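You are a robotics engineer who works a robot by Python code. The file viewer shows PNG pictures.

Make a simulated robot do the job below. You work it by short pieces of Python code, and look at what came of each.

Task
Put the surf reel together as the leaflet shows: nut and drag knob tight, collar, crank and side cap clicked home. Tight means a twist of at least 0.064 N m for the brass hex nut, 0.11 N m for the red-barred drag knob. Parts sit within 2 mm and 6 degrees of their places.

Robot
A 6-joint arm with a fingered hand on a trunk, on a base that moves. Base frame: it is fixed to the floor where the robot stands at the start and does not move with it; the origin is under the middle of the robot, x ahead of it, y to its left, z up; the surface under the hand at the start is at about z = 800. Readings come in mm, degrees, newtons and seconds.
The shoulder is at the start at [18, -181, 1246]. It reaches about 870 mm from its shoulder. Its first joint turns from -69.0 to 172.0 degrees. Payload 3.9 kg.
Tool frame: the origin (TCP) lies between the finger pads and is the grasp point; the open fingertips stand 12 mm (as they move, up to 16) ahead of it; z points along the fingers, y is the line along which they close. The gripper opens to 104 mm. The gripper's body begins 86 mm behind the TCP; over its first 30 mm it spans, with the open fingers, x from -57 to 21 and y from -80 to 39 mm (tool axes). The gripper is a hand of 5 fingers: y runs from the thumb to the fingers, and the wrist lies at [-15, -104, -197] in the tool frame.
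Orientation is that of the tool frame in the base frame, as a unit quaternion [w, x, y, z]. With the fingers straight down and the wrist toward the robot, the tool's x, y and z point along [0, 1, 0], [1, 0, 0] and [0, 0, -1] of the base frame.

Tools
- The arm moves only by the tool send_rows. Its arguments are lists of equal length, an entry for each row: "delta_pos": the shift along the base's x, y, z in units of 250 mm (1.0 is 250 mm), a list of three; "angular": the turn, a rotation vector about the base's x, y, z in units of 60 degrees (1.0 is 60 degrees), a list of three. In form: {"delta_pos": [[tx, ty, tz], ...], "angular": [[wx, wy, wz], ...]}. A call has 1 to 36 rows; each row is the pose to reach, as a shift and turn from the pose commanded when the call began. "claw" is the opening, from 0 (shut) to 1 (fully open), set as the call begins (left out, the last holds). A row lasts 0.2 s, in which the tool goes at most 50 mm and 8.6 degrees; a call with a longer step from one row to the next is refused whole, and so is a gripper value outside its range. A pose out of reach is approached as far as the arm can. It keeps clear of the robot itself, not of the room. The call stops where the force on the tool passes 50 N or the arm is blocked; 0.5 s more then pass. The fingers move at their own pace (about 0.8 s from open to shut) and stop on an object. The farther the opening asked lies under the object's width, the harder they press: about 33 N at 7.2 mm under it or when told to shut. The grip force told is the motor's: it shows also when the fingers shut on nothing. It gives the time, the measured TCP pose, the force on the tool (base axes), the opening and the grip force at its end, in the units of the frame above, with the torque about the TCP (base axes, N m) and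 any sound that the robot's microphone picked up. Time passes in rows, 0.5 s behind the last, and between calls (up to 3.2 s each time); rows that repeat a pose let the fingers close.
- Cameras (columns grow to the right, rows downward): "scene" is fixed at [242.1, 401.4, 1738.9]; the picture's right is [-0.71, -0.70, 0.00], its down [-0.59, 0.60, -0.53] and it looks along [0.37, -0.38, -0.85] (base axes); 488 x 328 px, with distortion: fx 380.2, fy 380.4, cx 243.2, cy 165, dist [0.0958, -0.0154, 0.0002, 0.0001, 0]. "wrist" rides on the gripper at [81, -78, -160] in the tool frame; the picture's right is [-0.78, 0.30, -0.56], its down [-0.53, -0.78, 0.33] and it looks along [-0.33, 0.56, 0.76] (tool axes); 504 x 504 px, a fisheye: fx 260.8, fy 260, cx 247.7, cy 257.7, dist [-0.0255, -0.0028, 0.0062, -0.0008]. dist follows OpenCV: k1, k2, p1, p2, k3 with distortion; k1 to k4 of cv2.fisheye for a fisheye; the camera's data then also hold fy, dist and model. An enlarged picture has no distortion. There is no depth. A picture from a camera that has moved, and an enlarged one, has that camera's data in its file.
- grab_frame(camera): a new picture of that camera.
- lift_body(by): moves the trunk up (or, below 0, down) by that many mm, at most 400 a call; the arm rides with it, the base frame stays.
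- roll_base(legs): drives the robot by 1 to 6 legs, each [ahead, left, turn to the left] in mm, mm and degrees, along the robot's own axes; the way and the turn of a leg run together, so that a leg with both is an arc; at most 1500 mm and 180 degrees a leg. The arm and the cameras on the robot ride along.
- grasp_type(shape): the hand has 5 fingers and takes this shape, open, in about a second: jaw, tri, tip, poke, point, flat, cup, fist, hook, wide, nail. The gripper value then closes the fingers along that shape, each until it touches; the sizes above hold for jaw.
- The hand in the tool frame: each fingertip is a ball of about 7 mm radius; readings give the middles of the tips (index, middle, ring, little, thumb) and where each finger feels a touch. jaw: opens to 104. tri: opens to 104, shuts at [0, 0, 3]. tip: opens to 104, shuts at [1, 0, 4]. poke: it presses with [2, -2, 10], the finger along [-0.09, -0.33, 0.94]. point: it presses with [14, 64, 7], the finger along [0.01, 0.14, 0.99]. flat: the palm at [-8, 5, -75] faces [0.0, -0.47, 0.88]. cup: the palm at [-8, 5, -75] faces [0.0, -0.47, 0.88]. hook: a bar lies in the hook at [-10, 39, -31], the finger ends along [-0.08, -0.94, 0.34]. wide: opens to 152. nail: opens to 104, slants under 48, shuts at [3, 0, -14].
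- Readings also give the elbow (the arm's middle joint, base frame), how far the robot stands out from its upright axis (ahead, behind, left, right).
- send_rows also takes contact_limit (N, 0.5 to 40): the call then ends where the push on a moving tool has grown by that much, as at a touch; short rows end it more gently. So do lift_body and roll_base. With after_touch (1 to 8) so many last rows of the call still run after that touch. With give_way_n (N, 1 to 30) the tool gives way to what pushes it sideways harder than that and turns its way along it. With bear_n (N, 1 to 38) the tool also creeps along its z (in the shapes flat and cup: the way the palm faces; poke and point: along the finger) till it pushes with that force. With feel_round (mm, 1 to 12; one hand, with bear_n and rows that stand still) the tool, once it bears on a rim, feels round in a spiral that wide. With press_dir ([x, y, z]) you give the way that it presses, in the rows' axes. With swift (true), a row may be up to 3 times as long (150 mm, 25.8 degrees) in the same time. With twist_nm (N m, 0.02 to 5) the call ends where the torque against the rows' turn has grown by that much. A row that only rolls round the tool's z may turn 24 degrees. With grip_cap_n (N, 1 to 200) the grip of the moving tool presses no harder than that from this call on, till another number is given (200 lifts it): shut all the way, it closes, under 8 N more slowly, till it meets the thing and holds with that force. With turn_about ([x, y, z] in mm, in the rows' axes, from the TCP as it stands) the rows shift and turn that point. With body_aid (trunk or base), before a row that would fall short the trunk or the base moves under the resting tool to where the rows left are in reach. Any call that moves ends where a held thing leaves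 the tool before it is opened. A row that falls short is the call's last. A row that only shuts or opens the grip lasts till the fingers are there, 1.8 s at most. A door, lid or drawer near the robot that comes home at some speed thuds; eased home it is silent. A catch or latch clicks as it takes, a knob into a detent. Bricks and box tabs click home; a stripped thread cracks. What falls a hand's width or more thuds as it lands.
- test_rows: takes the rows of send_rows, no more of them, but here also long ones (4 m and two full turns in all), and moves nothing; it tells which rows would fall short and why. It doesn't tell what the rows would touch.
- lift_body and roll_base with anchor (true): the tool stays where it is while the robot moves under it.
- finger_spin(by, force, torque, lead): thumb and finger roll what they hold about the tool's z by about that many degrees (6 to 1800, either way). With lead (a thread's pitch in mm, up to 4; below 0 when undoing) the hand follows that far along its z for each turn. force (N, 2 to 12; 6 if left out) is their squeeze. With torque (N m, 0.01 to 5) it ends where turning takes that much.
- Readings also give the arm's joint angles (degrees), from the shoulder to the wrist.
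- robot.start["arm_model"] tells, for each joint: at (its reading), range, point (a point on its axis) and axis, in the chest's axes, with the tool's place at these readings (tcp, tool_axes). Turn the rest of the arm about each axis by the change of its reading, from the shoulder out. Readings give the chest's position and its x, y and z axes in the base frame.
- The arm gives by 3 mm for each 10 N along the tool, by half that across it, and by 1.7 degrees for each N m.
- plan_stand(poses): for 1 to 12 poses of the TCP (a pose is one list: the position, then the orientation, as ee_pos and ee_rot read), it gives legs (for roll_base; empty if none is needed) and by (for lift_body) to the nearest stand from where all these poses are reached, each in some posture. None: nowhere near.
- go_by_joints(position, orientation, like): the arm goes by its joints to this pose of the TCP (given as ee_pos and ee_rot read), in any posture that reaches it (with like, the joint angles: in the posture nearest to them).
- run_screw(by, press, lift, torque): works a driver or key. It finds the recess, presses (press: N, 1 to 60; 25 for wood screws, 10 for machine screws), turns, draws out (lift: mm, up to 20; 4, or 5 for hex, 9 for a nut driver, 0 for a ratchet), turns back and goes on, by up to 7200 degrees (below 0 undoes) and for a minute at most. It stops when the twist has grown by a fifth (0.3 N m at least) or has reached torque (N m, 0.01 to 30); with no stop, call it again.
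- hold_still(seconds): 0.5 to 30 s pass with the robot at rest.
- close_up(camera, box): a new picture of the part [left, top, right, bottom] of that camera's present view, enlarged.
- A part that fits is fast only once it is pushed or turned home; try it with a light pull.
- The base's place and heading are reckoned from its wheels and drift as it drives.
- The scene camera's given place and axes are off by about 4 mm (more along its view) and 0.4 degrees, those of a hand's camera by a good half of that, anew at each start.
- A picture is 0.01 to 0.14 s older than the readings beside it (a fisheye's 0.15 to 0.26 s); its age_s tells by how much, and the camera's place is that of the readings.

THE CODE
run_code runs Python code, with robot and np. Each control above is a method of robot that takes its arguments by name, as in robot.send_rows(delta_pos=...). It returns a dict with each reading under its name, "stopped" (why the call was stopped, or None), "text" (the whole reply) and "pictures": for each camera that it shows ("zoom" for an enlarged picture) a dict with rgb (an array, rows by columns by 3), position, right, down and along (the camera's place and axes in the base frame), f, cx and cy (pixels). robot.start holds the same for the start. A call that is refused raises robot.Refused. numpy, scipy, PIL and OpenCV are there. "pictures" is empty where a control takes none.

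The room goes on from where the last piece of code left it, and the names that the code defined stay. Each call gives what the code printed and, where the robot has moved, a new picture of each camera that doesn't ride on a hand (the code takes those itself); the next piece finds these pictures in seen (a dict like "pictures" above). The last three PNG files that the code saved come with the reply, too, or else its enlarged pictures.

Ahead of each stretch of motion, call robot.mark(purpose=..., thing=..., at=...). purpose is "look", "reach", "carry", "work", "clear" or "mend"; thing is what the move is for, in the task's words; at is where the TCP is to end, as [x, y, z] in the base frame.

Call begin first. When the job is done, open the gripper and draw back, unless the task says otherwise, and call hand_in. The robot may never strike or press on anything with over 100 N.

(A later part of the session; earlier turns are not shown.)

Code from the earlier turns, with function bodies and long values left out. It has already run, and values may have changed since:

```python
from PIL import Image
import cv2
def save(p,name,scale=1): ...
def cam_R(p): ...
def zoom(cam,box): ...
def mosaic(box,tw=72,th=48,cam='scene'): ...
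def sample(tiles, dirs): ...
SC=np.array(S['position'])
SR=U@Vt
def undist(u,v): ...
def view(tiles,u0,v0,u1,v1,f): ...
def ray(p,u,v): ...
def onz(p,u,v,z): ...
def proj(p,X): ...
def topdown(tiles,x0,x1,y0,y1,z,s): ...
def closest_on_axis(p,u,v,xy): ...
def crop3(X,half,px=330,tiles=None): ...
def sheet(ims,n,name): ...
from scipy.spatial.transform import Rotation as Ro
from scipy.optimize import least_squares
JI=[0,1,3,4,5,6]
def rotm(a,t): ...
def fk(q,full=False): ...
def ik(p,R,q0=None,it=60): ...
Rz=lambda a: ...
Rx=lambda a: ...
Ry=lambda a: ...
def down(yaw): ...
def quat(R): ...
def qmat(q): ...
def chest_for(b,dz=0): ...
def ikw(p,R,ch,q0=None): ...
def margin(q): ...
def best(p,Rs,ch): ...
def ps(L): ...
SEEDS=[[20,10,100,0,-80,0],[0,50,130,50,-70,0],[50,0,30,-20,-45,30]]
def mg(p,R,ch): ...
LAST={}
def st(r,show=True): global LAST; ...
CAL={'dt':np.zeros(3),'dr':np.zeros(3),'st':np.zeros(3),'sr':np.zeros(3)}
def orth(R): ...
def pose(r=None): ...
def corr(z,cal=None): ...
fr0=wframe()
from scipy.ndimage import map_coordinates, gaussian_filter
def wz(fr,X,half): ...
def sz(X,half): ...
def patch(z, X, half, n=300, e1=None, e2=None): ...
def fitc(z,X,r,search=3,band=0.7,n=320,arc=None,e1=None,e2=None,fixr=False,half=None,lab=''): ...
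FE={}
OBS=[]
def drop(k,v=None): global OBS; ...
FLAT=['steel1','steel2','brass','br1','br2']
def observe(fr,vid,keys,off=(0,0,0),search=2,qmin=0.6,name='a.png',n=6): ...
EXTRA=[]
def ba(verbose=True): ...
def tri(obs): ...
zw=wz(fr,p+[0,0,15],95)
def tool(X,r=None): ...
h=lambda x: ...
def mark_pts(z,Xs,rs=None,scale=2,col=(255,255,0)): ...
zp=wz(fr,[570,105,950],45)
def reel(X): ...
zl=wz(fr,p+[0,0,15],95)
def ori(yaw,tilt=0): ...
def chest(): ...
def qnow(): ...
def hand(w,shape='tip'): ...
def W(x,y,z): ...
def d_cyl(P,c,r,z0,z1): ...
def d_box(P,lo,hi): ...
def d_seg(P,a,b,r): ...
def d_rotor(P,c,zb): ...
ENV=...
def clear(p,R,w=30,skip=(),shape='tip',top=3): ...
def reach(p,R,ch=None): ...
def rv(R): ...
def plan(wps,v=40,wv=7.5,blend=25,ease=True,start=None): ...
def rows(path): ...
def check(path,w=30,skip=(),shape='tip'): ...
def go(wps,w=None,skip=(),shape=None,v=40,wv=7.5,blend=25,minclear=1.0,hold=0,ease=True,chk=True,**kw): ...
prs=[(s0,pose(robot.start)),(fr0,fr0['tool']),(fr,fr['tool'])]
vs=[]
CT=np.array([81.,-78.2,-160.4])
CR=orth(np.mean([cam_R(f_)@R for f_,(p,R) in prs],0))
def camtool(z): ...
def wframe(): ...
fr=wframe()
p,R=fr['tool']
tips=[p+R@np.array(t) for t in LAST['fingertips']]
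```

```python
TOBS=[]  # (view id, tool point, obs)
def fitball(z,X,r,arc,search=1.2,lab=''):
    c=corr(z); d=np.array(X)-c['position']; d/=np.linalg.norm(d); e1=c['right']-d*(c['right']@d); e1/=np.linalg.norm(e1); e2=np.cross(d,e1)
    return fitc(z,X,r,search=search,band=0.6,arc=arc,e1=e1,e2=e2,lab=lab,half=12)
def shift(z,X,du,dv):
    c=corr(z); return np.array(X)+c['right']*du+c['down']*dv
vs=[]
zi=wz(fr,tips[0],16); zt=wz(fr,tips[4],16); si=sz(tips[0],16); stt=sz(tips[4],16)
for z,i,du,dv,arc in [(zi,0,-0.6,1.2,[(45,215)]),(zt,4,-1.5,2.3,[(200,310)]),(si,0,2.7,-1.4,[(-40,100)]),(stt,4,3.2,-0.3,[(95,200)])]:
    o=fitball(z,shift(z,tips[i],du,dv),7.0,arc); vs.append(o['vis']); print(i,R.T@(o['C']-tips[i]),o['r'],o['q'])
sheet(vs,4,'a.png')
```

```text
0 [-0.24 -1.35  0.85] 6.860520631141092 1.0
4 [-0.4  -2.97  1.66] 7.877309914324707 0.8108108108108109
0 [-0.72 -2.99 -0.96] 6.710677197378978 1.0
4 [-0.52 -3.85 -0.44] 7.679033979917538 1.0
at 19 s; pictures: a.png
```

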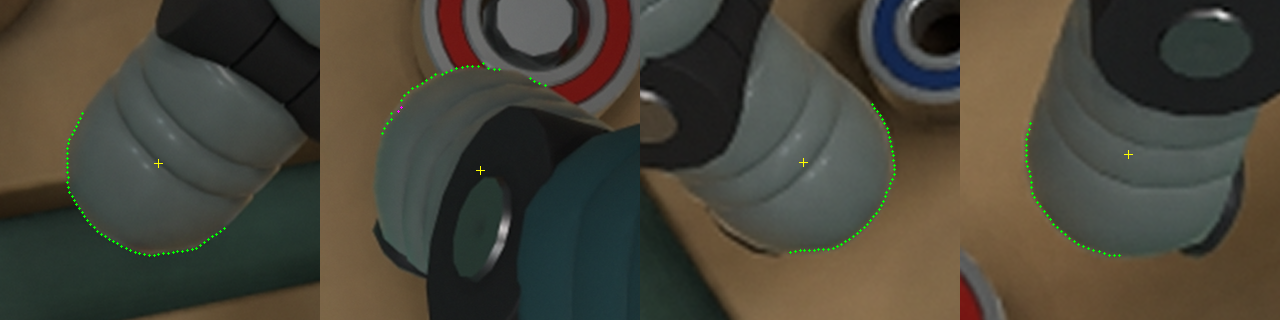

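```python
ft=np.array(LAST['fingertips'])
for z,i,du,dv,arc,sg in [(zi,0,-0.6,1.2,[(45,215)],0.35),(zt,4,-1.5,2.3,[(200,310)],0.8),(si,0,2.7,-1.4,[(-40,100)],0.4),(stt,4,3.2,-0.3,[(95,200)],0.6)]:
    o=fitball(z,shift(z,tips[i],du,dv),7.0,arc); TOBS.append(('w1',ft[i],o,sg))
# the two spindle observations were taken after the shape change
OBS=[(k,('w0b' if (v=='w0' and k in('top','body')) else v),o) for k,v,o in OBS]
for k in ['steel1','collar','spool','rotor']:
    o=fitc(zw,FE[k][:3],FE[k][3],search=3,band=0.8); o['dist']*=2; OBS.append((k,'w0b',o))
READ={'w0':np.array([728.3,127.7,1165.0]),'w0b':np.array([728.8,126.0,1165.1]),'w1':np.array([638.0,273.8,873.1])}
VC={}
def ba(verbose=True):
    ks=sorted({o[0] for o in OBS}); cams={}
    for k,v,o in OBS:
        if o['cam'].get('tool') is not None: cams[v]=o['cam']
    vids=sorted(cams); TP=[camtool(cams[v]) for v in vids]; nk=len(ks)
    x0=np.r_[CAL['dt'],CAL['dr']*1000,CAL['st'],CAL['sr']*1000,np.concatenate([FE[k][:3] for k in ks]),np.concatenate([VC.get(v,np.zeros(6)) for v in vids])]
    zp=np.array([FE[k][2] for k in ks])
    nrm=lambda o:np.array([(o['uv'][0]-o['cam']['cx'])/o['cam']['f'],(o['uv'][1]-o['cam']['cy'])/o['cam']['f']])
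    I=np.array([ks.index(k) for k,v,o in OBS]); J=np.array([vids.index(v) if v in vids else len(vids) for k,v,o in OBS]); UV=np.array([nrm(o) for k,v,o in OBS])
    SG=np.array([0.07+o['dist']*0.0002 if v in vids else 0.2 for k,v,o in OBS]); Rt=np.array([t[1] for t in TP]); Pt=np.array([t[0] for t in TP])
    fi=[ks.index(k) for k in FLAT if k in ks]; rd=[(vids.index(v),READ[v]) for v in READ if v in vids]
    def fun(x,raw=False):
        Dw=Ro.from_rotvec(x[3:6]/1000).as_matrix(); Ds=Ro.from_rotvec(x[9:12]/1000).as_matrix(); Pn=x[12:12+3*nk].reshape(-1,3); Vn=x[12+3*nk:].reshape(-1,6)
        R=Ro.from_rotvec(Vn[:,3:]/1000).as_matrix()@Rt; p=Pt+Vn[:,:3]
        Cw=CR@Dw.T; Rc=np.concatenate([Cw@R.transpose(0,2,1),[SR@Ds.T]]); pc=np.concatenate([p+R@(CT+x[:3]),[SC+x[6:9]]])
        c=np.einsum('nij,nj->ni',Rc[J],Pn[I]-pc[J]); e=c[:,:2]-UV*c[:,2:]
        te=[]
        for v,t,o,sg in TOBS:
            if o['cam'].get('tool') is not None: c=Cw@(t-CT-x[:3])
            else: j=vids.index(v); c=Rc[-1]@(p[j]+R[j]@t-pc[-1])
            te.append((c[:2]-nrm(o)*c[2])/(1 if raw else sg))
        if raw: return e,te
        fz=Pn[fi,2]; ex=[(Pn[ks.index(k),2]-z)/s for k,z,s in EXTRA if k in ks]
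        return np.r_[(e/SG[:,None]).ravel(),np.ravel(te),x[:3]/1.7,x[3:6]/3,x[6:9]/6,x[9:12]/7,(fz-fz.mean())/0.15,(Pn[:,2]-zp)/30,(Vn[:,:3]/0.8).ravel(),(Vn[:,3:]/1.5).ravel(),ex,np.ravel([(p[j]-r_)/0.9 for j,r_ in rd]),(Pn[ks.index('top'),:2]-Pn[ks.index('body'),:2])/0.15]
    s=least_squares(fun,x0,loss='soft_l1',f_scale=2.0); x=s.x
    sd=np.sqrt(np.diag(np.linalg.pinv(s.jac.T@s.jac)))
    CAL.update(dt=x[:3],dr=x[3:6]/1000,st=x[6:9],sr=x[9:12]/1000)
    for i,k in enumerate(ks): FE[k][:3]=x[12+3*i:15+3*i]
    for i,v in enumerate(vids): VC[v]=x[12+3*nk+6*i:18+3*nk+6*i]
    e,te=fun(x,True)
    print('wrist dt',x[:3],'+-',sd[:3],'dr mrad',x[3:6],'+-',sd[3:6],'scene',x[6:9],x[9:12],'rms',np.sqrt(np.mean(np.square(e))).round(3))
    for (k,v,o),ee in zip(OBS,e):
        if np.linalg.norm(ee)>0.45: print('  big',k,v,ee)
    if verbose:
        print('tips',np.array(te).round(2).tolist())
        for i,k in enumerate(ks): print('  ',k,FE[k],'+-',sd[12+3*i:15+3*i])
        print({v:VC[v].round(2).tolist() for v in vids})
def true_tool(fr,v):
    p,R=fr['tool']; return p+VC[v][:3],Ro.from_rotvec(VC[v][3:]/1000).as_matrix()@R
ba(); print(true_tool(fr,'w1')[0])
```

```text
wrist dt [-0.18  2.91  1.28] +- [0.64 0.58 0.75] dr mrad [-0.93  0.22 -1.1 ] +- [1.58 1.59 2.33] scene [-1.81 -3.04  1.49] [-0.    1.85  0.5 ] rms 0.048
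tips [[0.01, 0.3], [0.49, -0.66], [0.02, 0.33], [-0.86, -0.08]]
   bearing [642.21 273.87 822.89   9.38] +- [0.71 0.66 1.38]
   bluebear [682.06 269.95 814.04   5.8 ] +- [0.75 0.66 1.44]
   bluecap [606.12  22.99 822.61  13.39] +- [0.8  0.85 1.53]
   body [498.7  121.82 920.23  19.  ] +- [0.73 0.78 1.36]
   br1 [629.65  83.83 810.81  11.95] +- [0.79 0.76 1.42]
   br2 [493.68 -37.32 810.8   11.95] +- [0.95 1.03 1.42]
   br3 [677.77 160.06 819.55  11.95] +- [0.73 0.64 1.42]
   brass [706.07  88.64 810.83  11.95] +- [0.8  0.72 1.41]
   clutch [623.88 169.63 819.98  12.42] +- [0.69 0.66 1.43]
   collar [730.43 148.43 835.22  17.85] +- [0.79 0.64 1.5 ]
   rotor [781.97 228.78 832.43  23.39] +- [0.88 0.66 1.49]
   s1 [ 748.11 -143.4   810.89    2.42] +- [1.2  1.42 2.01]
   s2 [821.9  265.29 809.67   2.42] +- [0.99 0.73 1.56]
   s3 [623.99 300.74 810.18   2.53] +- [0.73 0.71 1.39]
   s4 [ 550.44 -109.1   809.      2.74] +- [ 4.43 15.83 30.  ]
   sleeve [633.79 131.52 820.35   7.02] +- [0.71 0.68 1.42]
   spool [670.27   3.37 862.24  12.54] +- [0.82 0.86 1.53]
   steel1 [755.39  93.34 810.81  11.95] +- [0.86 0.72 1.42]
   steel2 [705.17 217.68 810.8   11.95] +- [0.76 0.64 1.42]
   top [ 498.81  121.75 1020.3     1.7 ] +- [0.72 0.77 1.2 ]
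   white [577.15 -91.04 819.16   7.93] +- [0.97 1.11 1.59]
{'w0': [0.02, 0.43, -0.09, -0.79, -0.16, 0.29], 'w0b': [-0.64, 0.49, 0.24, 0.24, 0.24, -0.3], 'w1': [0.42, -1.58, -0.52, 0.68, -0.06, -0.05]}
[638.3  274.21 873.1 ]
at 19 s; pictures: none, as the robot has not moved
```

```python
def setpose(p,R):
    LAST['ee_pos']=list(map(float,p)); LAST['ee_rot']=quat(R)
setpose(*true_tool(fr,'w1'))
PIN=np.array([-0.3,-0.4,3.7])
Rg=ori(45,22); C=FE['bearing'][:3]-[0,0,2.6]
r=go([(C-Rg@PIN,Rg)],skip=('bearing',),v=18,hold=1)
```

```text
rows 6 clear [(3.1, 'board', 'thumb', 4), (18.0, 'bluebear', 'fing0', 4), (18.3, 'rotor', 'prox3', 4), (35.0, 'post', 'wrist', 4)] jmargin 32.1 ikerr 0.1 dq 4
t 19.7 p [642.2 273.1 849.2] z [-0.265, 0.263, -0.928] yaw 45.1 F [-0.3, -0.7, 0.6] T [-0.04, 0.0, 0.01] w 34.3 gf 0.0 STOP: stopped in row 4: the arm was blocked (forearm on something outside); the commanded pose is now the measured one
   > joints allow a turn about the tool's z of: [100.0, -30.0]
   > the forearm leant on something, up to 14 N
   > stops so far: 1
   > stopped in row 4: the arm was blocked (forearm on something outside); the commanded pose is now the measured one
   err [-1.08 -0.27 25.37] [-0.11  0.01  0.09]
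at 20 s; pictures: scene
```

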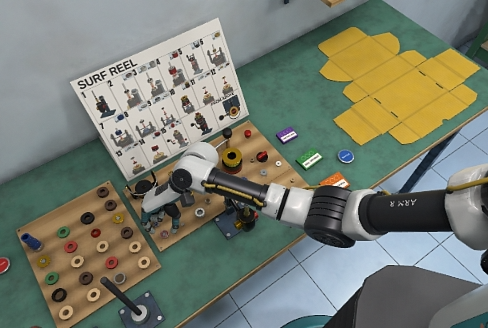

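```python
def look(vid,keys,search=2.5,verbose=False,name='a.png'):
    global fr
    fr=wframe(); READ[vid]=np.array(LAST['ee_pos']); observe(fr,vid,keys,search=search,name=name); ba(verbose)
    p,R=true_tool(fr,vid); print('read',READ[vid],'cam',fr['tool'][0],'true',p); setpose(p,R); return p,R
def both(X,half,name='b.png',tipsov=True):
    p,R=pose(); tips=[p+R@np.array(LAST['fingertips'][i]) for i in (0,4)]
    pf,Rf=fr['tool']; tw=[pf+Rf@np.array(LAST['fingertips'][i]) for i in (0,4)]
    a=mark_pts(wz(fr,X,half),tw if tipsov else [],[7,7],2); b=mark_pts(sz(X,half),tips if tipsov else [],[7,7],2)
    b=b[:,(b.shape[1]-b.shape[0])//2:][:,:b.shape[0]]
    sheet([cv2.resize(a,(700,700),interpolation=cv2.INTER_AREA),cv2.resize(b,(700,700))],2,name)
p,R=look('w2',['bearing','s3','clutch','sleeve','br3'])
print('bearing mid in tool',R.T@(FE['bearing'][:3]-[0,0,3]-p))
both(FE['bearing'][:3],32)
```

```text
bearing [ 1.47 -0.22  0.  ] 9.32 1.0 
s3 [ 1.58 -0.32  0.  ] 2.41 0.91 
clutch [1.51 0.28 0.  ] 12.4 0.91 
sleeve [1.46 0.45 0.  ] 6.99 0.87 
br3 [1.21 0.3  0.  ] 11.84 0.76 
wrist dt [-0.11  2.96  1.58] +- [0.63 0.56 0.71] dr mrad [-1.36 -0.64 -0.43] +- [1.49 1.51 2.26] scene [-1.73 -2.51  1.27] [-0.29  1.42 -0.33] rms 0.043
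read [642.2 273.1 849.2] cam [642.77 274.3  849.38] true [641.64 274.1  849.79]
bearing mid in tool [-12.68   0.69  28.03]
at 20 s; pictures: a.png, b.png
```

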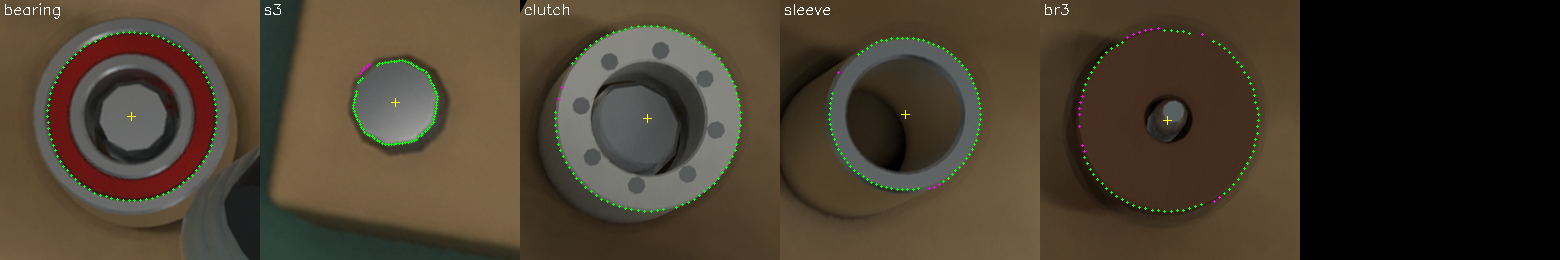

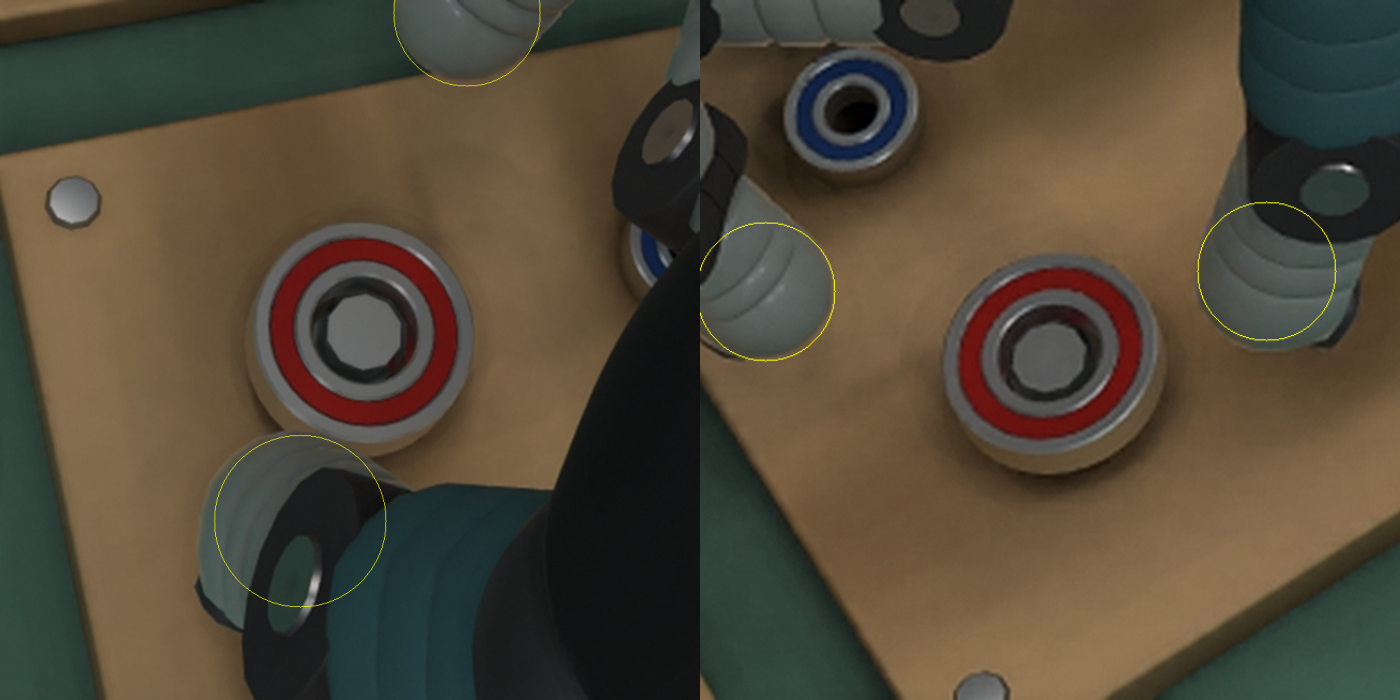

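```python
def armspheres(q,ch):
    pc,Rc,P,A=fk(q,True); out=[]
    for t in np.linspace(-130,210,18): out.append((P[3]+A[3]*t,52 if (t<0 or t>150) else 46,'forearm'))
    e=P[3]-130*A[3]
    for t in np.linspace(0,1,8): out.append((e*(1-t)+P[1]*t,58,'upperarm'))
    wa=P[3]+208*A[3]
    for t in np.linspace(0,1,3): out.append((wa*(1-t)+P[4]*t,50,'wristj'))
    return np.array([ch[0]+ch[1]@o[0] for o in out]),np.array([o[1] for o in out],float),[o[2] for o in out]
ch=chest(); q=qnow(); P_,r_,l_=armspheres(q,ch)
d=np.linalg.norm(P_-FE['top'][:3],axis=1); i=d.argmin(); print(i,P_[i],d[i],d[i-1:i+2],LAST['elbow'],P_[0])
zs=sz([520,130,1050],210); Image.fromarray(mark_pts(zs,list(P_)+[FE['top'][:3]],list(r_)+[4],3)).save('a.png')
save(sz([498,121,980],60),'b.png',2)
```

```text
11 [ 499.39  138.48 1055.87] 39.80549834134095 [40.38 39.81 48.36] [328.4, 62.8, 1080.8] [ 299.27   47.66 1045.49]
at 20 s; pictures: a.png, b.png
```

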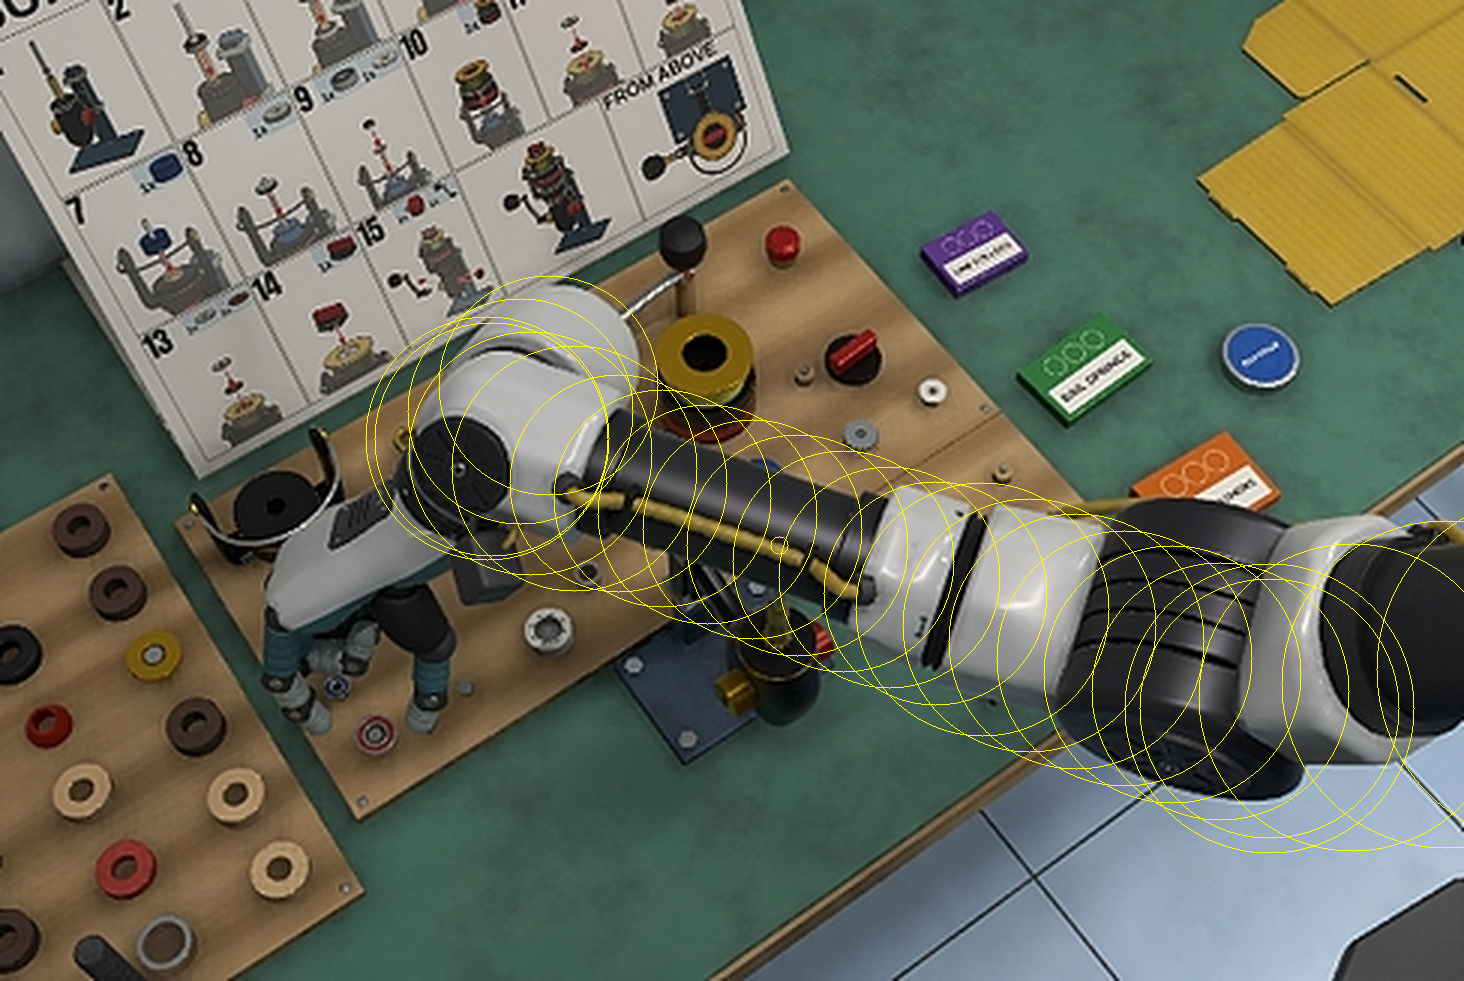

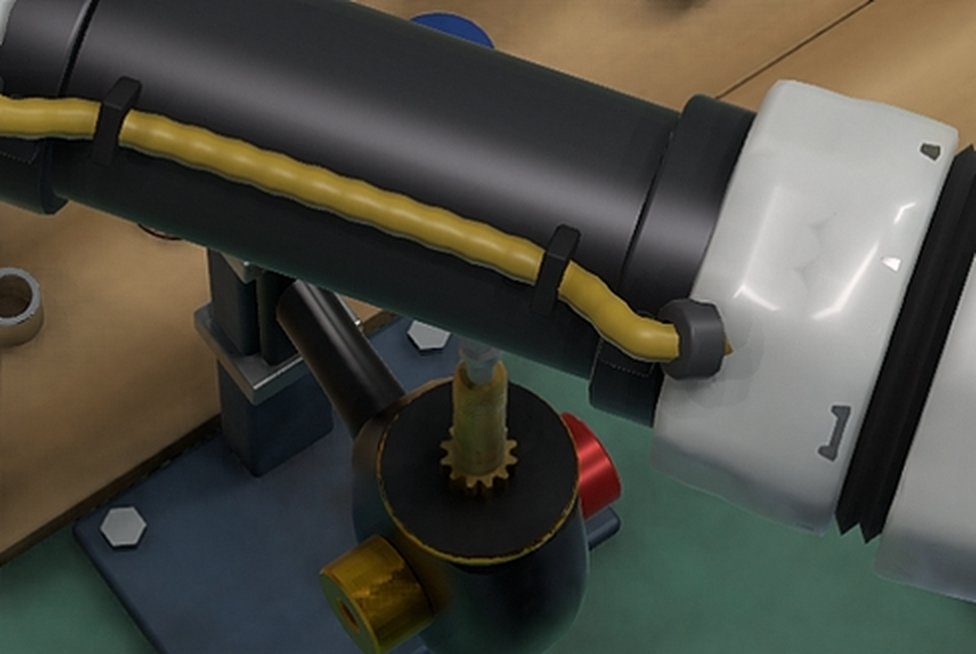

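```python
def armspheres(q,ch):
    pc,Rc,P,A=fk(q,True); out=[]
    for t in np.linspace(-130,210,24): out.append((P[3]+A[3]*t,60 if t<-50 else 50 if (t<40 or t>160) else 41,'forearm'))
    e=P[3]-130*A[3]
    for t in np.linspace(0,1,8): out.append((e*(1-t)+P[1]*t,58,'upperarm'))
    wa=P[3]+208*A[3]
    for t in np.linspace(-0.2,1.1,4): out.append((wa*(1-t)+P[4]*t,46,'wristj'))
    return np.array([ch[0]+ch[1]@o[0] for o in out]),np.array([o[1] for o in out],float),[o[2] for o in out]
_hand=hand
def hand(w,shape='tip'):
    C,r_,l=_hand(w,shape); k=[i for i in range(len(l)) if not(l[i]=='wrist' and abs(C[i,0]+15)>20)]
    return C[k],r_[k],[l[i] for i in k]
def solve(p,R,ch=None,q0=None):
    ch=ch or chest(); b=None
    for s in [qnow() if q0 is None else q0]+SEEDS:
        q,e=ikw(p,R,ch,s)
        if e<1: return q,e
        if b is None or e<b[1]: b=(q,e)
    return b
def clear(p,R,w=30,skip=(),shape='tip',top=3,q=None,ch=None):
    ch=ch or chest(); C,rr,lab=hand(w,shape); P=C@R.T+p; out=[]
    if q is None: q,e=solve(p,R,ch)
    P2,r2,l2=armspheres(q,ch); P=np.vstack([P,P2]); rr=np.r_[rr,r2]; lab=lab+l2
    for k,f in ENV.items():
        d=f(P)-rr
        if k in skip: d=d[-len(r2):]; i=d.argmin(); out.append((round(float(d[i]),1),k,l2[i]))
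        else: i=d.argmin(); out.append((round(float(d[i]),1),k,lab[i]))
    return sorted(out)[:top]
def check(path,w=30,skip=(),shape='tip'):
    best={}; q=qnow(); ch=chest(); mm=99; me=0; dq=0; pp,Rp=pose()
    for i,(p,R) in enumerate(path):
        for t in (0.5,1):
            pi=pp+(p-pp)*t; Ri=Ro.from_rotvec(rv(R@Rp.T)*t).as_matrix()@Rp
            q2,e=ikw(pi,Ri,ch,q); dq=max(dq,2*np.abs(q2-q).max()); q=q2; mm=min(mm,margin(q).min()); me=max(me,e)
            for d,k,l in clear(pi,Ri,w,skip,shape,4,q,ch):
                if k not in best or d<best[k][0]: best[k]=(d,k,l,i)
        pp,Rp=p,R
    cl=sorted(best.values())[:4]
    print('rows',len(path),'clear',cl,'jmargin',round(mm,1),'ikerr',round(me,1),'dq',round(dq))
    return cl[0][0],me
def scan(C,w,skip,yaws,tilt=22,shape='tip',ch=None,pin=None):
    for y in yaws:
        R=ori(y,tilt); p=np.array(C)-R@(PIN if pin is None else pin); q,e=solve(p,R,ch)
        print('  ',y,round(margin(q).min()) if e<1 else 'X%d'%e,q.round().astype(int).tolist(),clear(p,R,w,skip,shape,3,q,ch))
ENV['rod']=lambda P:d_cyl(P,(520,425),12,800,1150)
for nm,w,yaws in [('bearing',34,range(-30,91,15)),('sleeve',26,range(-15,91,15)),('clutch',37,range(-15,91,15)),('collar',48,range(-30,61,15))]:
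    print(nm); scan(FE[nm][:3]-[0,0,4],w,(nm,'board'),yaws)
```

```text
bearing
   -30 14 [18, -9, 62, -40, -49, 84] [(7.6, 'bluebear', 'fing0'), (32.7, 'clutch', 'curl3'), (54.9, 'br3', 'curl3')]
   -15 17 [17, -6, 67, -24, -45, 62] [(4.0, 'bluebear', 'fing0'), (36.8, 'clutch', 'curl3'), (42.1, 'shaft', 'wristj')]
   0 21 [17, -2, 70, -4, -45, 38] [(3.6, 'bluebear', 'fing0'), (22.6, 'shaft', 'wristj'), (39.3, 'post', 'wrist')]
   15 26 [20, 3, 69, 15, -48, 15] [(6.5, 'bluebear', 'fing0'), (20.7, 'shaft', 'forearm'), (25.0, 'post', 'wristj')]
   30 30 [24, 7, 64, 31, -54, -5] [(-9.2, 'shaft', 'forearm'), (11.6, 'bluebear', 'fing0'), (20.5, 'post', 'wristj')]
   45 32 [32, 9, 54, 43, -60, -25] [(-15.4, 'shaft', 'forearm'), (16.9, 'rotor', 'prox3'), (17.7, 'bluebear', 'fing0')]
   60 26 [47, 10, 28, 51, -64, -49] [(14.8, 'shaft', 'forearm'), (19.6, 'rotor', 'prox3'), (23.6, 'bluebear', 'curl2')]
   75 X22 [43, 10, 38, 49, -74, -55] [(11.4, 'shaft', 'forearm'), (25.4, 'bluebear', 'curl2'), (27.4, 'rotor', 'palm')]
   90 X48 [46, 9, 36, 46, -84, -66] [(24.8, 'shaft', 'forearm'), (27.1, 'bluebear', 'curl2'), (33.5, 'rotor', 'palm')]
sleeve
   -15 34 [4, 11, 83, -4, -47, 56] [(-39.2, 'shaft', 'forearm'), (-17.5, 'post', 'palm'), (5.9, 'stem', 'thumb')]
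   0 39 [4, 16, 84, 15, -46, 34] [(-36.8, 'shaft', 'wristj'), (-7.6, 'post', 'thumb'), (13.4, 'stem', 'thumb')]
   15 44 [7, 21, 82, 35, -49, 13] [(-1.6, 'shaft', 'wristj'), (1.3, 'post', 'thumb'), (14.6, 'br3', 'fing0')]
   30 47 [12, 24, 75, 51, -55, -9] [(11.8, 'br3', 'fing0'), (12.2, 'post', 'thumb'), (19.7, 'clutch', 'fing0')]
   45 48 [20, 25, 65, 61, -64, -29] [(11.4, 'br3', 'fing0'), (14.5, 'clutch', 'fing0'), (22.3, 'post', 'thumb')]
   60 41 [31, 24, 49, 63, -74, -49] [(9.2, 'clutch', 'fing0'), (13.6, 'br3', 'fing0'), (18.9, 'collar', 'curl3')]
   75 X11 [53, 22, 11, 57, -77, -77] [(4.4, 'clutch', 'fing0'), (11.5, 'collar', 'curl3'), (15.8, 'br3', 'curl2')]
   90 X32 [51, 20, 19, 52, -86, -83] [(0.8, 'clutch', 'fing0'), (13.7, 'collar', 'curl3'), (15.5, 'br3', 'curl2')]
clutch
   -15 28 [5, 5, 83, -10, -48, 56] [(-39.5, 'shaft', 'wrist'), (-29.3, 'post', 'palm'), (-7.0, 'stem', 'palm')]
   0 33 [6, 10, 84, 9, -47, 35] [(-47.3, 'shaft', 'wristj'), (-22.9, 'post', 'palm'), (1.6, 'stem', 'palm')]
   15 38 [8, 15, 82, 28, -50, 14] [(-33.4, 'shaft', 'forearm'), (-16.0, 'post', 'wrist'), (11.8, 'br3', 'fing0')]
   30 42 [13, 19, 77, 44, -56, -6] [(-2.1, 'post', 'wrist'), (-1.7, 'shaft', 'forearm'), (16.0, 'br3', 'curl2')]
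   45 44 [20, 21, 68, 55, -64, -26] [(7.8, 'post', 'thumb'), (15.2, 'br3', 'curl2'), (18.1, 'sleeve', 'thumb')]
   60 42 [29, 21, 54, 59, -73, -45] [(10.7, 'sleeve', 'thumb'), (15.2, 'br3', 'curl2'), (19.0, 'post', 'thumb')]
   75 X1 [49, 19, 20, 56, -77, -70] [(3.7, 'sleeve', 'thumb'), (17.4, 'br3', 'curl2'), (25.2, 'collar', 'curl3')]
   90 X28 [52, 17, 18, 51, -84, -81] [(-1.4, 'sleeve', 'thumb'), (19.6, 'br3', 'curl2'), (26.8, 'collar', 'curl3')]
collar
   -30 31 [23, 8, 58, -18, -46, 74] [(-26.8, 'shaft', 'forearm'), (12.1, 'br3', 'thumb'), (17.3, 'post', 'forearm')]
   -15 35 [23, 12, 61, 0, -43, 50] [(-32.6, 'shaft', 'forearm'), (10.0, 'br3', 'thumb'), (18.9, 'post', 'forearm')]
   0 39 [25, 16, 60, 20, -43, 25] [(-1.6, 'shaft', 'forearm'), (11.1, 'br3', 'thumb'), (32.0, 'rotor', 'fing0')]
   15 42 [30, 19, 53, 39, -47, 0] [(15.2, 'br3', 'thumb'), (24.7, 'rotor', 'fing0'), (31.7, 'shaft', 'forearm')]
   30 32 [42, 21, 34, 54, -53, -29] [(19.5, 'rotor', 'fing0'), (21.5, 'br3', 'thumb'), (45.7, 'leaflet', 'curl3')]
   45 X25 [42, 22, 36, 57, -63, -41] [(13.4, 'rotor', 'fing0'), (28.8, 'br3', 'thumb'), (40.6, 'leaflet', 'curl3')]
   60 X43 [41, 22, 39, 57, -68, -50] [(9.0, 'rotor', 'fing0'), (36.3, 'br3', 'thumb'), (39.0, 'leaflet', 'curl3')]
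at 20 s; pictures: none, as the robot has not moved
```

```python
robot.mark(purpose='mend',thing='red bearing',at=[643,273,824])
p,R=pose(); Rg=ori(10,22); C=FE['bearing'][:3]-[0,0,2.6]; pg=C-Rg@PIN
wps=[(p+[0,0,22],None,8),(pg+[0,0,48],Rg,15),(pg,Rg)]
path=plan(wps,v=25)
for pp,RR in path: print(pp,clear(pp,RR,34,('bearing',),top=2))
```

```text
[641.64 274.1  861.58] [(2.1, 'shaft', 'forearm'), (38.1, 'rotor', 'curl3')]
[641.92 273.88 871.67] [(5.7, 'shaft', 'forearm'), (44.4, 'rotor', 'curl3')]
[642.3  273.59 871.51] [(6.8, 'shaft', 'forearm'), (46.9, 'rotor', 'curl3')]
[642.68 273.3  871.35] [(12.0, 'shaft', 'forearm'), (50.5, 'board', 'fing0')]
[643.07 273.01 871.19] [(20.8, 'shaft', 'forearm'), (50.0, 'bluebear', 'fing0')]
[643.45 272.72 868.6 ] [(28.2, 'shaft', 'wrist'), (46.8, 'bluebear', 'fing0')]
[643.54 272.65 845.39] [(22.8, 'shaft', 'wrist'), (24.3, 'bluebear', 'fing0')]
[643.54 272.65 830.06] [(9.3, 'board', 'thumb'), (10.8, 'bluebear', 'fing0')]
[643.54 272.65 822.99] [(2.2, 'board', 'thumb'), (5.9, 'bluebear', 'fing0')]
at 20 s; pictures: none, as the robot has not moved
```

```python
r=go([(p+[0,0,26],None,8),(pg+[0,0,50],Rg,15),(pg+[0,0,0.6],Rg)],skip=('bearing',),v=25,minclear=-1,hold=1)
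```

```text
rows 10 clear [(-0.6, 'shaft', 'forearm', 0), (2.8, 'board', 'thumb', 8), (6.2, 'bluebear', 'fing0', 8), (30.2, 'post', 'wristj', 8)] jmargin 24.2 ikerr 0.1 dq 9
t 21.8 p [644.3 274.1 824.2] z [-0.065, 0.372, -0.926] yaw 10.1 F [0.4, 0.5, -0.5] T [0.0, 0.0, -0.01] w 34.3 gf 0.0  
   > joints allow a turn about the tool's z of: [90.0, -70.0]
   > stops so far: 1
   err [0.76 1.45 0.61] [ 0.19 -0.04  0.08]
at 22 s; pictures: scene
```

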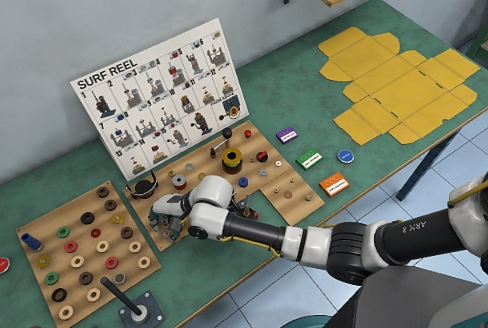

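```python
p,R=look('w3',['bearing','s3','clutch','sleeve','br3'])
print('bearing mid in tool',R.T@(FE['bearing'][:3]-[0,0,3]-p))
both(FE['bearing'][:3],32)
```

```text
bearing [-1.8  -0.45  0.  ] 9.08 1.0 
s3 [-1.19 -1.18  0.  ] 2.37 1.0 
clutch [-1.49  2.28  0.  ] 11.99 0.52 REJ
sleeve [-2.37  1.16  0.  ] 7.07 0.56 REJ
br3 [-1.98  1.54  0.  ] 12.39 0.63 REJ
wrist dt [0.01 2.93 1.43] +- [0.61 0.56 0.7 ] dr mrad [-0.93 -0.89 -0.52] +- [1.44 1.45 2.25] scene [-2.54 -2.    1.8 ] [-0.81  1.38 -0.19] rms 0.054
read [644.3 274.1 824.2] cam [643.93 273.3  823.04] true [644.42 273.92 824.61]
bearing mid in tool [-2.45 -1.61  6.21]
at 22 s; pictures: a.png, b.png
```

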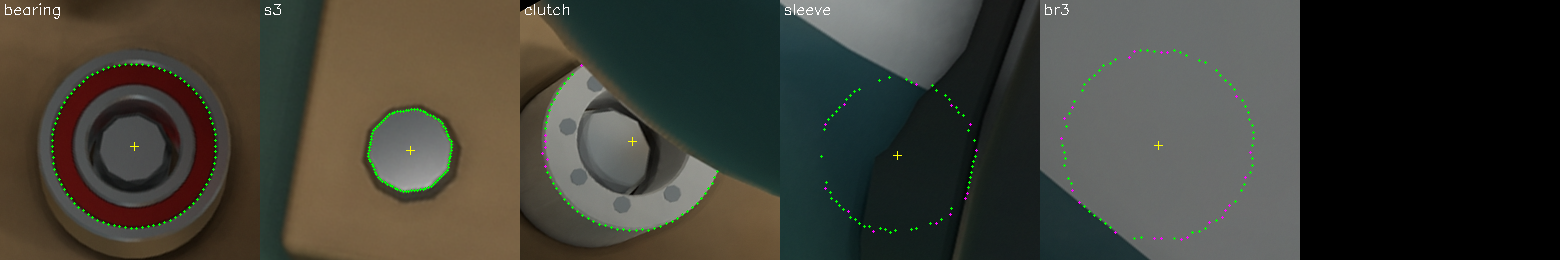

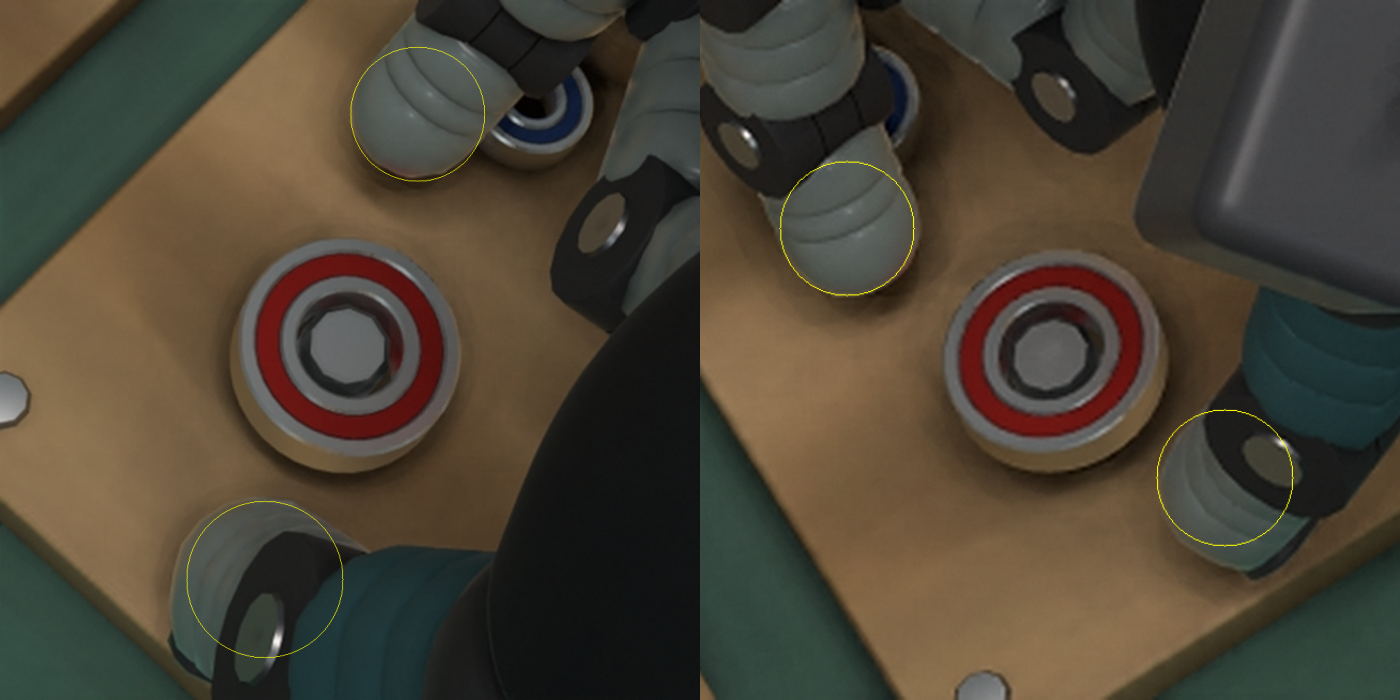

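```python
def corr(z,cal=None):
    cal=cal or CAL; o=dict(z); R=orth(cam_R(z))
    if z.get('tool') is not None:
        pt,Rt=camtool(z); v=VC.get(z.get('vid'),np.zeros(6))
        Rt=Ro.from_rotvec(v[3:]/1000).as_matrix()@Rt; o['position']=pt+v[:3]+Rt@(CT+cal['dt'])
        R=CR@Ro.from_rotvec(cal['dr']).as_matrix().T@Rt.T
    else:
        D=Ro.from_rotvec(cal['sr']).as_matrix(); o['position']=np.array(z['position'])+cal['st']; R=R@D.T
    o['right'],o['down'],o['along']=R
    return o
_wz=wz
def wz(fr,X,half):
    z=_wz(fr,X,half); z['vid']=fr.get('vid'); return z
def look(vid,keys,search=2.5,verbose=False,name='a.png'):
    global fr
    fr=wframe(); fr['vid']=vid; READ.setdefault(vid,np.array(LAST['ee_pos'])); observe(fr,vid,keys,search=search,name=name); ba(verbose)
    p,R=true_tool(fr,vid); print('read',READ[vid],'cam',fr['tool'][0],'true',p); setpose(p,R); return p,R
def both(X,half,name='b.png',tipsov=True):
    p,R=pose(); tips=[p+R@np.array(LAST['fingertips'][i]) for i in (0,4)]
    pf,Rf=true_tool(fr,fr['vid']) if fr.get('vid') in VC else fr['tool']; tw=[pf+Rf@np.array(LAST['fingertips'][i]) for i in (0,4)]
    a=mark_pts(wz(fr,X,half),tw if tipsov else [],[7,7],2); b=mark_pts(sz(X,half),tips if tipsov else [],[7,7],2)
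    b=b[:,(b.shape[1]-b.shape[0])//2:][:,:b.shape[0]]
    sheet([cv2.resize(a,(700,700),interpolation=cv2.INTER_AREA),cv2.resize(b,(700,700))],2,name)
fr['vid']='w3'; X=FE['bearing'][:3]; z=wz(fr,X,16); zs=sz(X,16)
def profile(z,X,rmax=12.5,arc=None):
    im=patch(z,X,rmax+1,540).astype(float); s=540/2/(rmax+1); rr=np.arange(3,rmax,0.05); th=np.radians(np.arange(0,360,3))
    return rr,np.stack([map_coordinates(im[...,k],[269.5+rr[:,None]*s*np.sin(th),269.5+rr[:,None]*s*np.cos(th)],order=1).mean(1) for k in range(3)],-1)
for zz in (z,zs):
    rr,pr=profile(zz,X); g=pr[:,1]; red=pr[:,0]-pr[:,1]
    m=(rr>6)&(rr<8.2); hh=(g[m].max()+g[m].min())/2; a=rr[m][np.abs(g[m]-hh).argmin()]
    m=(rr>8.3)&(rr<10.2); hh=(g[m].max()+g[m].min())/2; b=rr[m][np.abs(g[m]-hh).argmin()]; print(a,b,(a+b)/2)
sheet([patch(z,X,13,500),patch(zs,X,13,500)],2,'a.png')
```

```text
6.849999999999986 9.249999999999979 8.049999999999983
6.949999999999986 9.349999999999977 8.14999999999998
at 22 s; pictures: a.png
```

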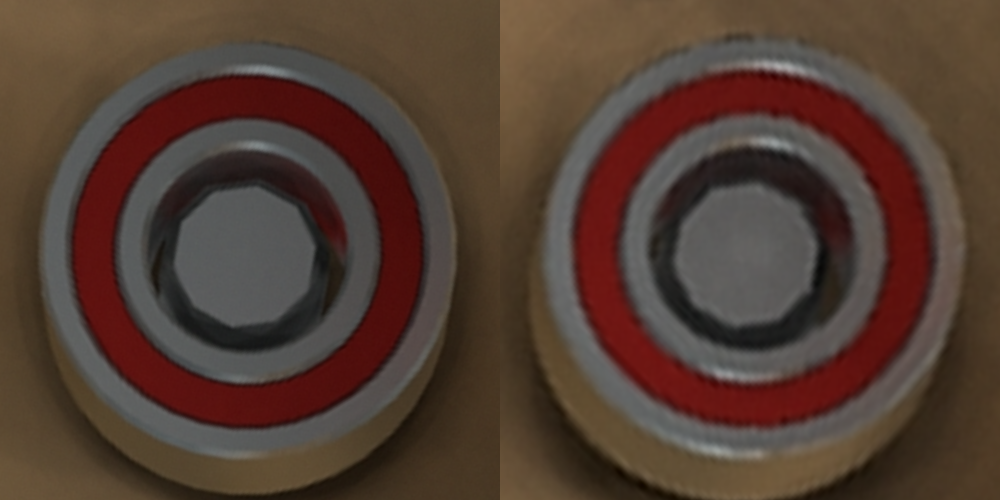

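```python
DOBS=[]
def ba(verbose=True):
    ks=sorted({o[0] for o in OBS}); cams={}
    for k,v,o in OBS:
        if o['cam'].get('tool') is not None: cams[v]=o['cam']
    vids=sorted(cams); TP=[camtool(cams[v]) for v in vids]; nk=len(ks)
    x0=np.r_[CAL['dt'],CAL['dr']*1000,CAL['st'],CAL['sr']*1000,np.concatenate([FE[k][:3] for k in ks]),np.concatenate([VC.get(v,np.zeros(6)) for v in vids])]
    zp=np.array([FE[k][2] for k in ks])
    nrm=lambda o:np.array([(o['uv'][0]-o['cam']['cx'])/o['cam']['f'],(o['uv'][1]-o['cam']['cy'])/o['cam']['f']])
    I=np.array([ks.index(k) for k,v,o in OBS]); J=np.array([vids.index(v) if v in vids else len(vids) for k,v,o in OBS]); UV=np.array([nrm(o) for k,v,o in OBS])
    SG=np.array([0.07+o['dist']*0.0002 if v in vids else 0.2 for k,v,o in OBS]); Rt=np.array([t[1] for t in TP]); Pt=np.array([t[0] for t in TP])
    fi=[ks.index(k) for k in FLAT if k in ks]; rd=[(vids.index(v),READ[v]) for v in READ if v in vids]; TN=[nrm(o) for v,t,o,sg in TOBS]
    def fun(x,raw=False):
        Dw=Ro.from_rotvec(x[3:6]/1000).as_matrix(); Ds=Ro.from_rotvec(x[9:12]/1000).as_matrix(); Pn=x[12:12+3*nk].reshape(-1,3); Vn=x[12+3*nk:].reshape(-1,6)
        R=Ro.from_rotvec(Vn[:,3:]/1000).as_matrix()@Rt; p=Pt+Vn[:,:3]
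        Cw=CR@Dw.T; Rc=np.concatenate([Cw@R.transpose(0,2,1),[SR@Ds.T]]); pc=np.concatenate([p+R@(CT+x[:3]),[SC+x[6:9]]])
        c=np.einsum('nij,nj->ni',Rc[J],Pn[I]-pc[J]); e=c[:,:2]-UV*c[:,2:]
        te=[]
        for (v,t,o,sg),n_ in zip(TOBS,TN):
            if o['cam'].get('tool') is not None: c=Cw@(t-CT-x[:3])
            else: j=vids.index(v); c=Rc[-1]@(p[j]+R[j]@t-pc[-1])
            te.append((c[:2]-n_*c[2])/(1 if raw else sg))
        de=[(np.linalg.norm(Pn[ks.index(k)]-pc[vids.index(v)])-d)/(1 if raw else s) for v,k,d,s in DOBS]
        if raw: return e,te,de
        fz=Pn[fi,2]; ex=[(Pn[ks.index(k),2]-z)/s for k,z,s in EXTRA if k in ks]
        return np.r_[(e/SG[:,None]).ravel(),np.ravel(te),de,x[:3]/1.7,x[3:6]/3,x[6:9]/6,x[9:12]/7,(fz-fz.mean())/0.15,(Pn[:,2]-zp)/30,(Vn[:,:3]/0.8).ravel(),(Vn[:,3:]/1.5).ravel(),ex,np.ravel([(p[j]-r_)/0.9 for j,r_ in rd]),(Pn[ks.index('top'),:2]-Pn[ks.index('body'),:2])/0.15]
    s=least_squares(fun,x0,loss='soft_l1',f_scale=2.0); x=s.x
    sd=np.sqrt(np.diag(np.linalg.pinv(s.jac.T@s.jac)))
    CAL.update(dt=x[:3],dr=x[3:6]/1000,st=x[6:9],sr=x[9:12]/1000)
    for i,k in enumerate(ks): FE[k][:3]=x[12+3*i:15+3*i]
    for i,v in enumerate(vids): VC[v]=x[12+3*nk+6*i:18+3*nk+6*i]
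    e,te,de=fun(x,True)
    print('wrist dt',x[:3],'+-',sd[:3],'dr mrad',x[3:6],'scene',x[6:9],x[9:12],'rms',np.sqrt(np.mean(np.square(e))).round(3),'depth res',np.round(de,1))
    for (k,v,o),ee in zip(OBS,e):
        if np.linalg.norm(ee)>0.45: print('  big',k,v,ee)
    if verbose:
        print('tips',np.array(te).round(2).tolist())
        for i,k in enumerate(ks): print('  ',k,FE[k],'+-',sd[12+3*i:15+3*i])
        print({v:VC[v].round(2).tolist() for v in vids})
DOBS.append(('w3','bearing',np.linalg.norm(X-corr(z)['position'])*1.0125,0.6))
p,R=pose(); ft=np.array(LAST['fingertips']); tips=[p+R@t for t in ft]; vs=[]
o=fitball(sz(tips[0],16),tips[0],6.9,[(-20,180)]); TOBS.append(('w3',ft[0],o,0.35)); vs.append(o['vis']); print(o['r'],o['q'])
o=fitball(wz(fr,tips[0],16),tips[0],6.9,[(45,215)]); TOBS.append(('w3',ft[0],o,0.35)); vs.append(o['vis']); print(o['r'],o['q'])
sheet(vs,2,'a.png'); ba(); p,R=true_tool(fr,'w3'); setpose(p,R); print(p,'bearing mid in tool',R.T@(FE['bearing'][:3]-[0,0,3]-p))
```

```text
6.9044049943789 0.8955223880597015
6.859292567236936 0.9824561403508771
wrist dt [-0.13  2.86  1.59] +- [0.55 0.54 0.66] dr mrad [-1.21 -1.03 -0.5 ] scene [-3.14 -1.6   2.93] [-0.77  1.42 -0.36] rms 0.052 depth res [-0.7]
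tips [[-0.03, 0.1], [0.47, -0.81], [0.23, 0.11], [-0.83, -0.32], [-0.27, -0.05], [-0.04, 0.26]]
   bearing [643.19 273.77 819.66   9.38] +- [0.55 0.42 1.02]
   bluebear [683.12 269.67 811.35   5.8 ] +- [0.59 0.43 1.13]
   bluecap [606.61  21.63 820.15  13.39] +- [0.71 0.65 1.26]
   body [498.68 121.14 918.16  19.  ] +- [0.6  0.63 1.14]
   br1 [630.29  82.73 808.27  11.95] +- [0.69 0.56 1.11]
   br2 [493.6  -38.87 808.25  11.95] +- [0.83 0.81 1.1 ]
   br3 [678.7  159.26 816.97  11.95] +- [0.6  0.44 1.11]
   brass [707.1   87.47 808.3   11.95] +- [0.68 0.52 1.1 ]
   clutch [624.57 168.94 817.39  12.42] +- [0.56 0.45 1.12]
   collar [731.57 147.57 832.83  17.85] +- [0.66 0.46 1.23]
   rotor [783.42 228.25 829.98  23.39] +- [0.7  0.47 1.21]
   s1 [ 749.17 -145.76  808.51    2.42] +- [1.13 1.19 1.79]
   s2 [823.64 264.88 807.03   2.42] +- [0.78 0.54 1.27]
   s3 [624.78 300.59 807.52   2.53] +- [0.56 0.44 1.05]
   s4 [ 550.91 -109.75  809.      2.74] +- [ 4.4  15.86 30.  ]
   sleeve [634.49 130.64 817.83   7.02] +- [0.59 0.48 1.12]
   spool [670.99   1.92 860.07  12.54] +- [0.75 0.66 1.29]
   steel1 [756.66  92.17 808.28  11.95] +- [0.72 0.53 1.1 ]
   steel2 [706.28 217.14 808.26  11.95] +- [0.6  0.43 1.1 ]
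   top [ 498.76  121.12 1018.78    1.7 ] +- [0.61 0.63 1.06]
   white [577.4  -92.93 816.75   7.93] +- [0.89 0.88 1.32]
{'w0': [0.27, 0.24, -0.03, -1.06, -0.4, 0.02], 'w0b': [-0.41, 0.24, 0.32, 0.17, 0.01, -0.36], 'w1': [0.83, -1.82, -1.81, 0.7, -0.13, -0.04], 'w2': [-1.28, -0.26, -0.48, -0.06, 0.07, 0.32], 'w3': [0.22, 0.72, 2.12, 0.17, 0.1, -0.15]}
[644.15 274.02 825.16] bearing mid in tool [-3.28 -1.    7.84]
at 22 s; pictures: a.png
```

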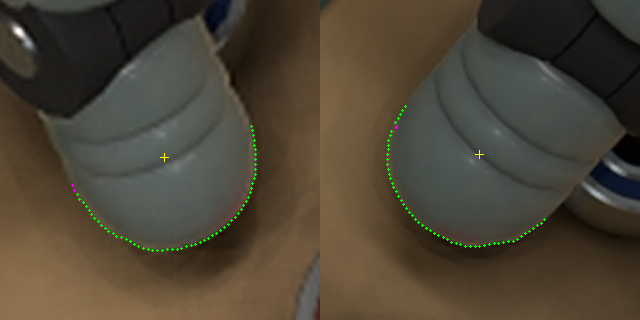

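```python
ZB=806.5
def nudge(d,n=1,hold=0,**kw):
    d=np.array(d,float); dp=[(d*(i+1)/n/250).tolist() for i in range(n)]+[(d/250).tolist()]*hold
    return st(robot.send_rows(delta_pos=dp,angular=[[0,0,0]]*len(dp),**kw))
def shut(cap,n=1,**kw):
    r=st(robot.send_rows(delta_pos=[[0,0,0]]*n,angular=[[0,0,0]]*n,claw=0.0,grip_cap_n=cap,**kw)); print('tips',r['fingertips'][0],r['fingertips'][4]); return r
robot.mark(purpose='reach',thing='red bearing',at=[644,273,820])
C=FE['bearing'][:3]-[0,0,2.8]; d=C-R@PIN-p; print(d)
r=nudge(d,n=2,contact_limit=4)
if not r['stopped']: r=shut(8); print(r['text'])
```

```text
[-0.38 -1.29 -4.76]
t 23.1 p [646.5 271.1 820.5] z [-0.066, 0.373, -0.926] yaw 10.0 F [-1.1, 0.8, 1.6] T [-0.02, 0.05, 0.03] w 35.3 gf 0.0 STOP: stopped in row 2: the force on the tool changed by as much as was asked; the commanded pose now lies on the row's line, as far along as the tool got
   > touch: [-, -, -, -, [-4.7, -28.7, 11.7]]
   > joints allow a turn about the tool's z of: [90.0, -70.0]
   > stops so far: 1
   > stopped in row 2: the force on the tool changed by as much as was asked; the commanded pose now lies on the row's line, as far along as the tool got
at 23 s; pictures: scene
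```

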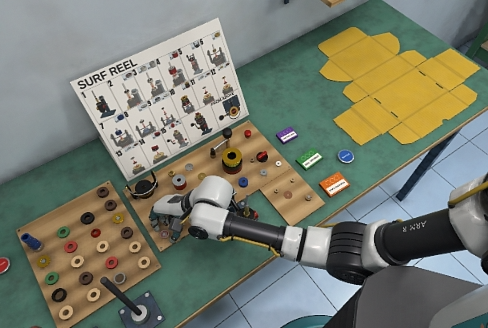

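```python
p,R=look('w4',['bearing','s3'])
print('bearing mid in tool',R.T@(FE['bearing'][:3]-[0,0,3]-p),'board z from touch',(p+R@[-4.7,-28.7,11.7])[2],LAST['fingertips'])
both(FE['bearing'][:3],32)
```

```text
bearing [-0.27 -0.2   0.  ] 9.46 1.0 
s3 [-0.58  0.04  0.  ] 2.45 1.0 
wrist dt [-0.11  2.85  1.62] +- [0.54 0.54 0.66] dr mrad [-1.28 -1.18 -0.52] scene [-2.87 -1.75  2.6 ] [-0.86  1.37 -0.34] rms 0.048 depth res [-0.8]
read [646.5 271.1 820.5] cam [643.68 272.04 821.06] true [644.53 272.02 820.4 ]
bearing mid in tool [ 0.42 -1.03  3.7 ] board z from touch 807.7707384779769 [[-0.3, 24.6, 4.5], [-9.1, -3.4, -47.9], [-25.7, -6.9, -55.1], [-35.7, -8.2, -62.0], [1.7, -27.0, 3.2]]
at 23 s; pictures: a.png, b.png
```

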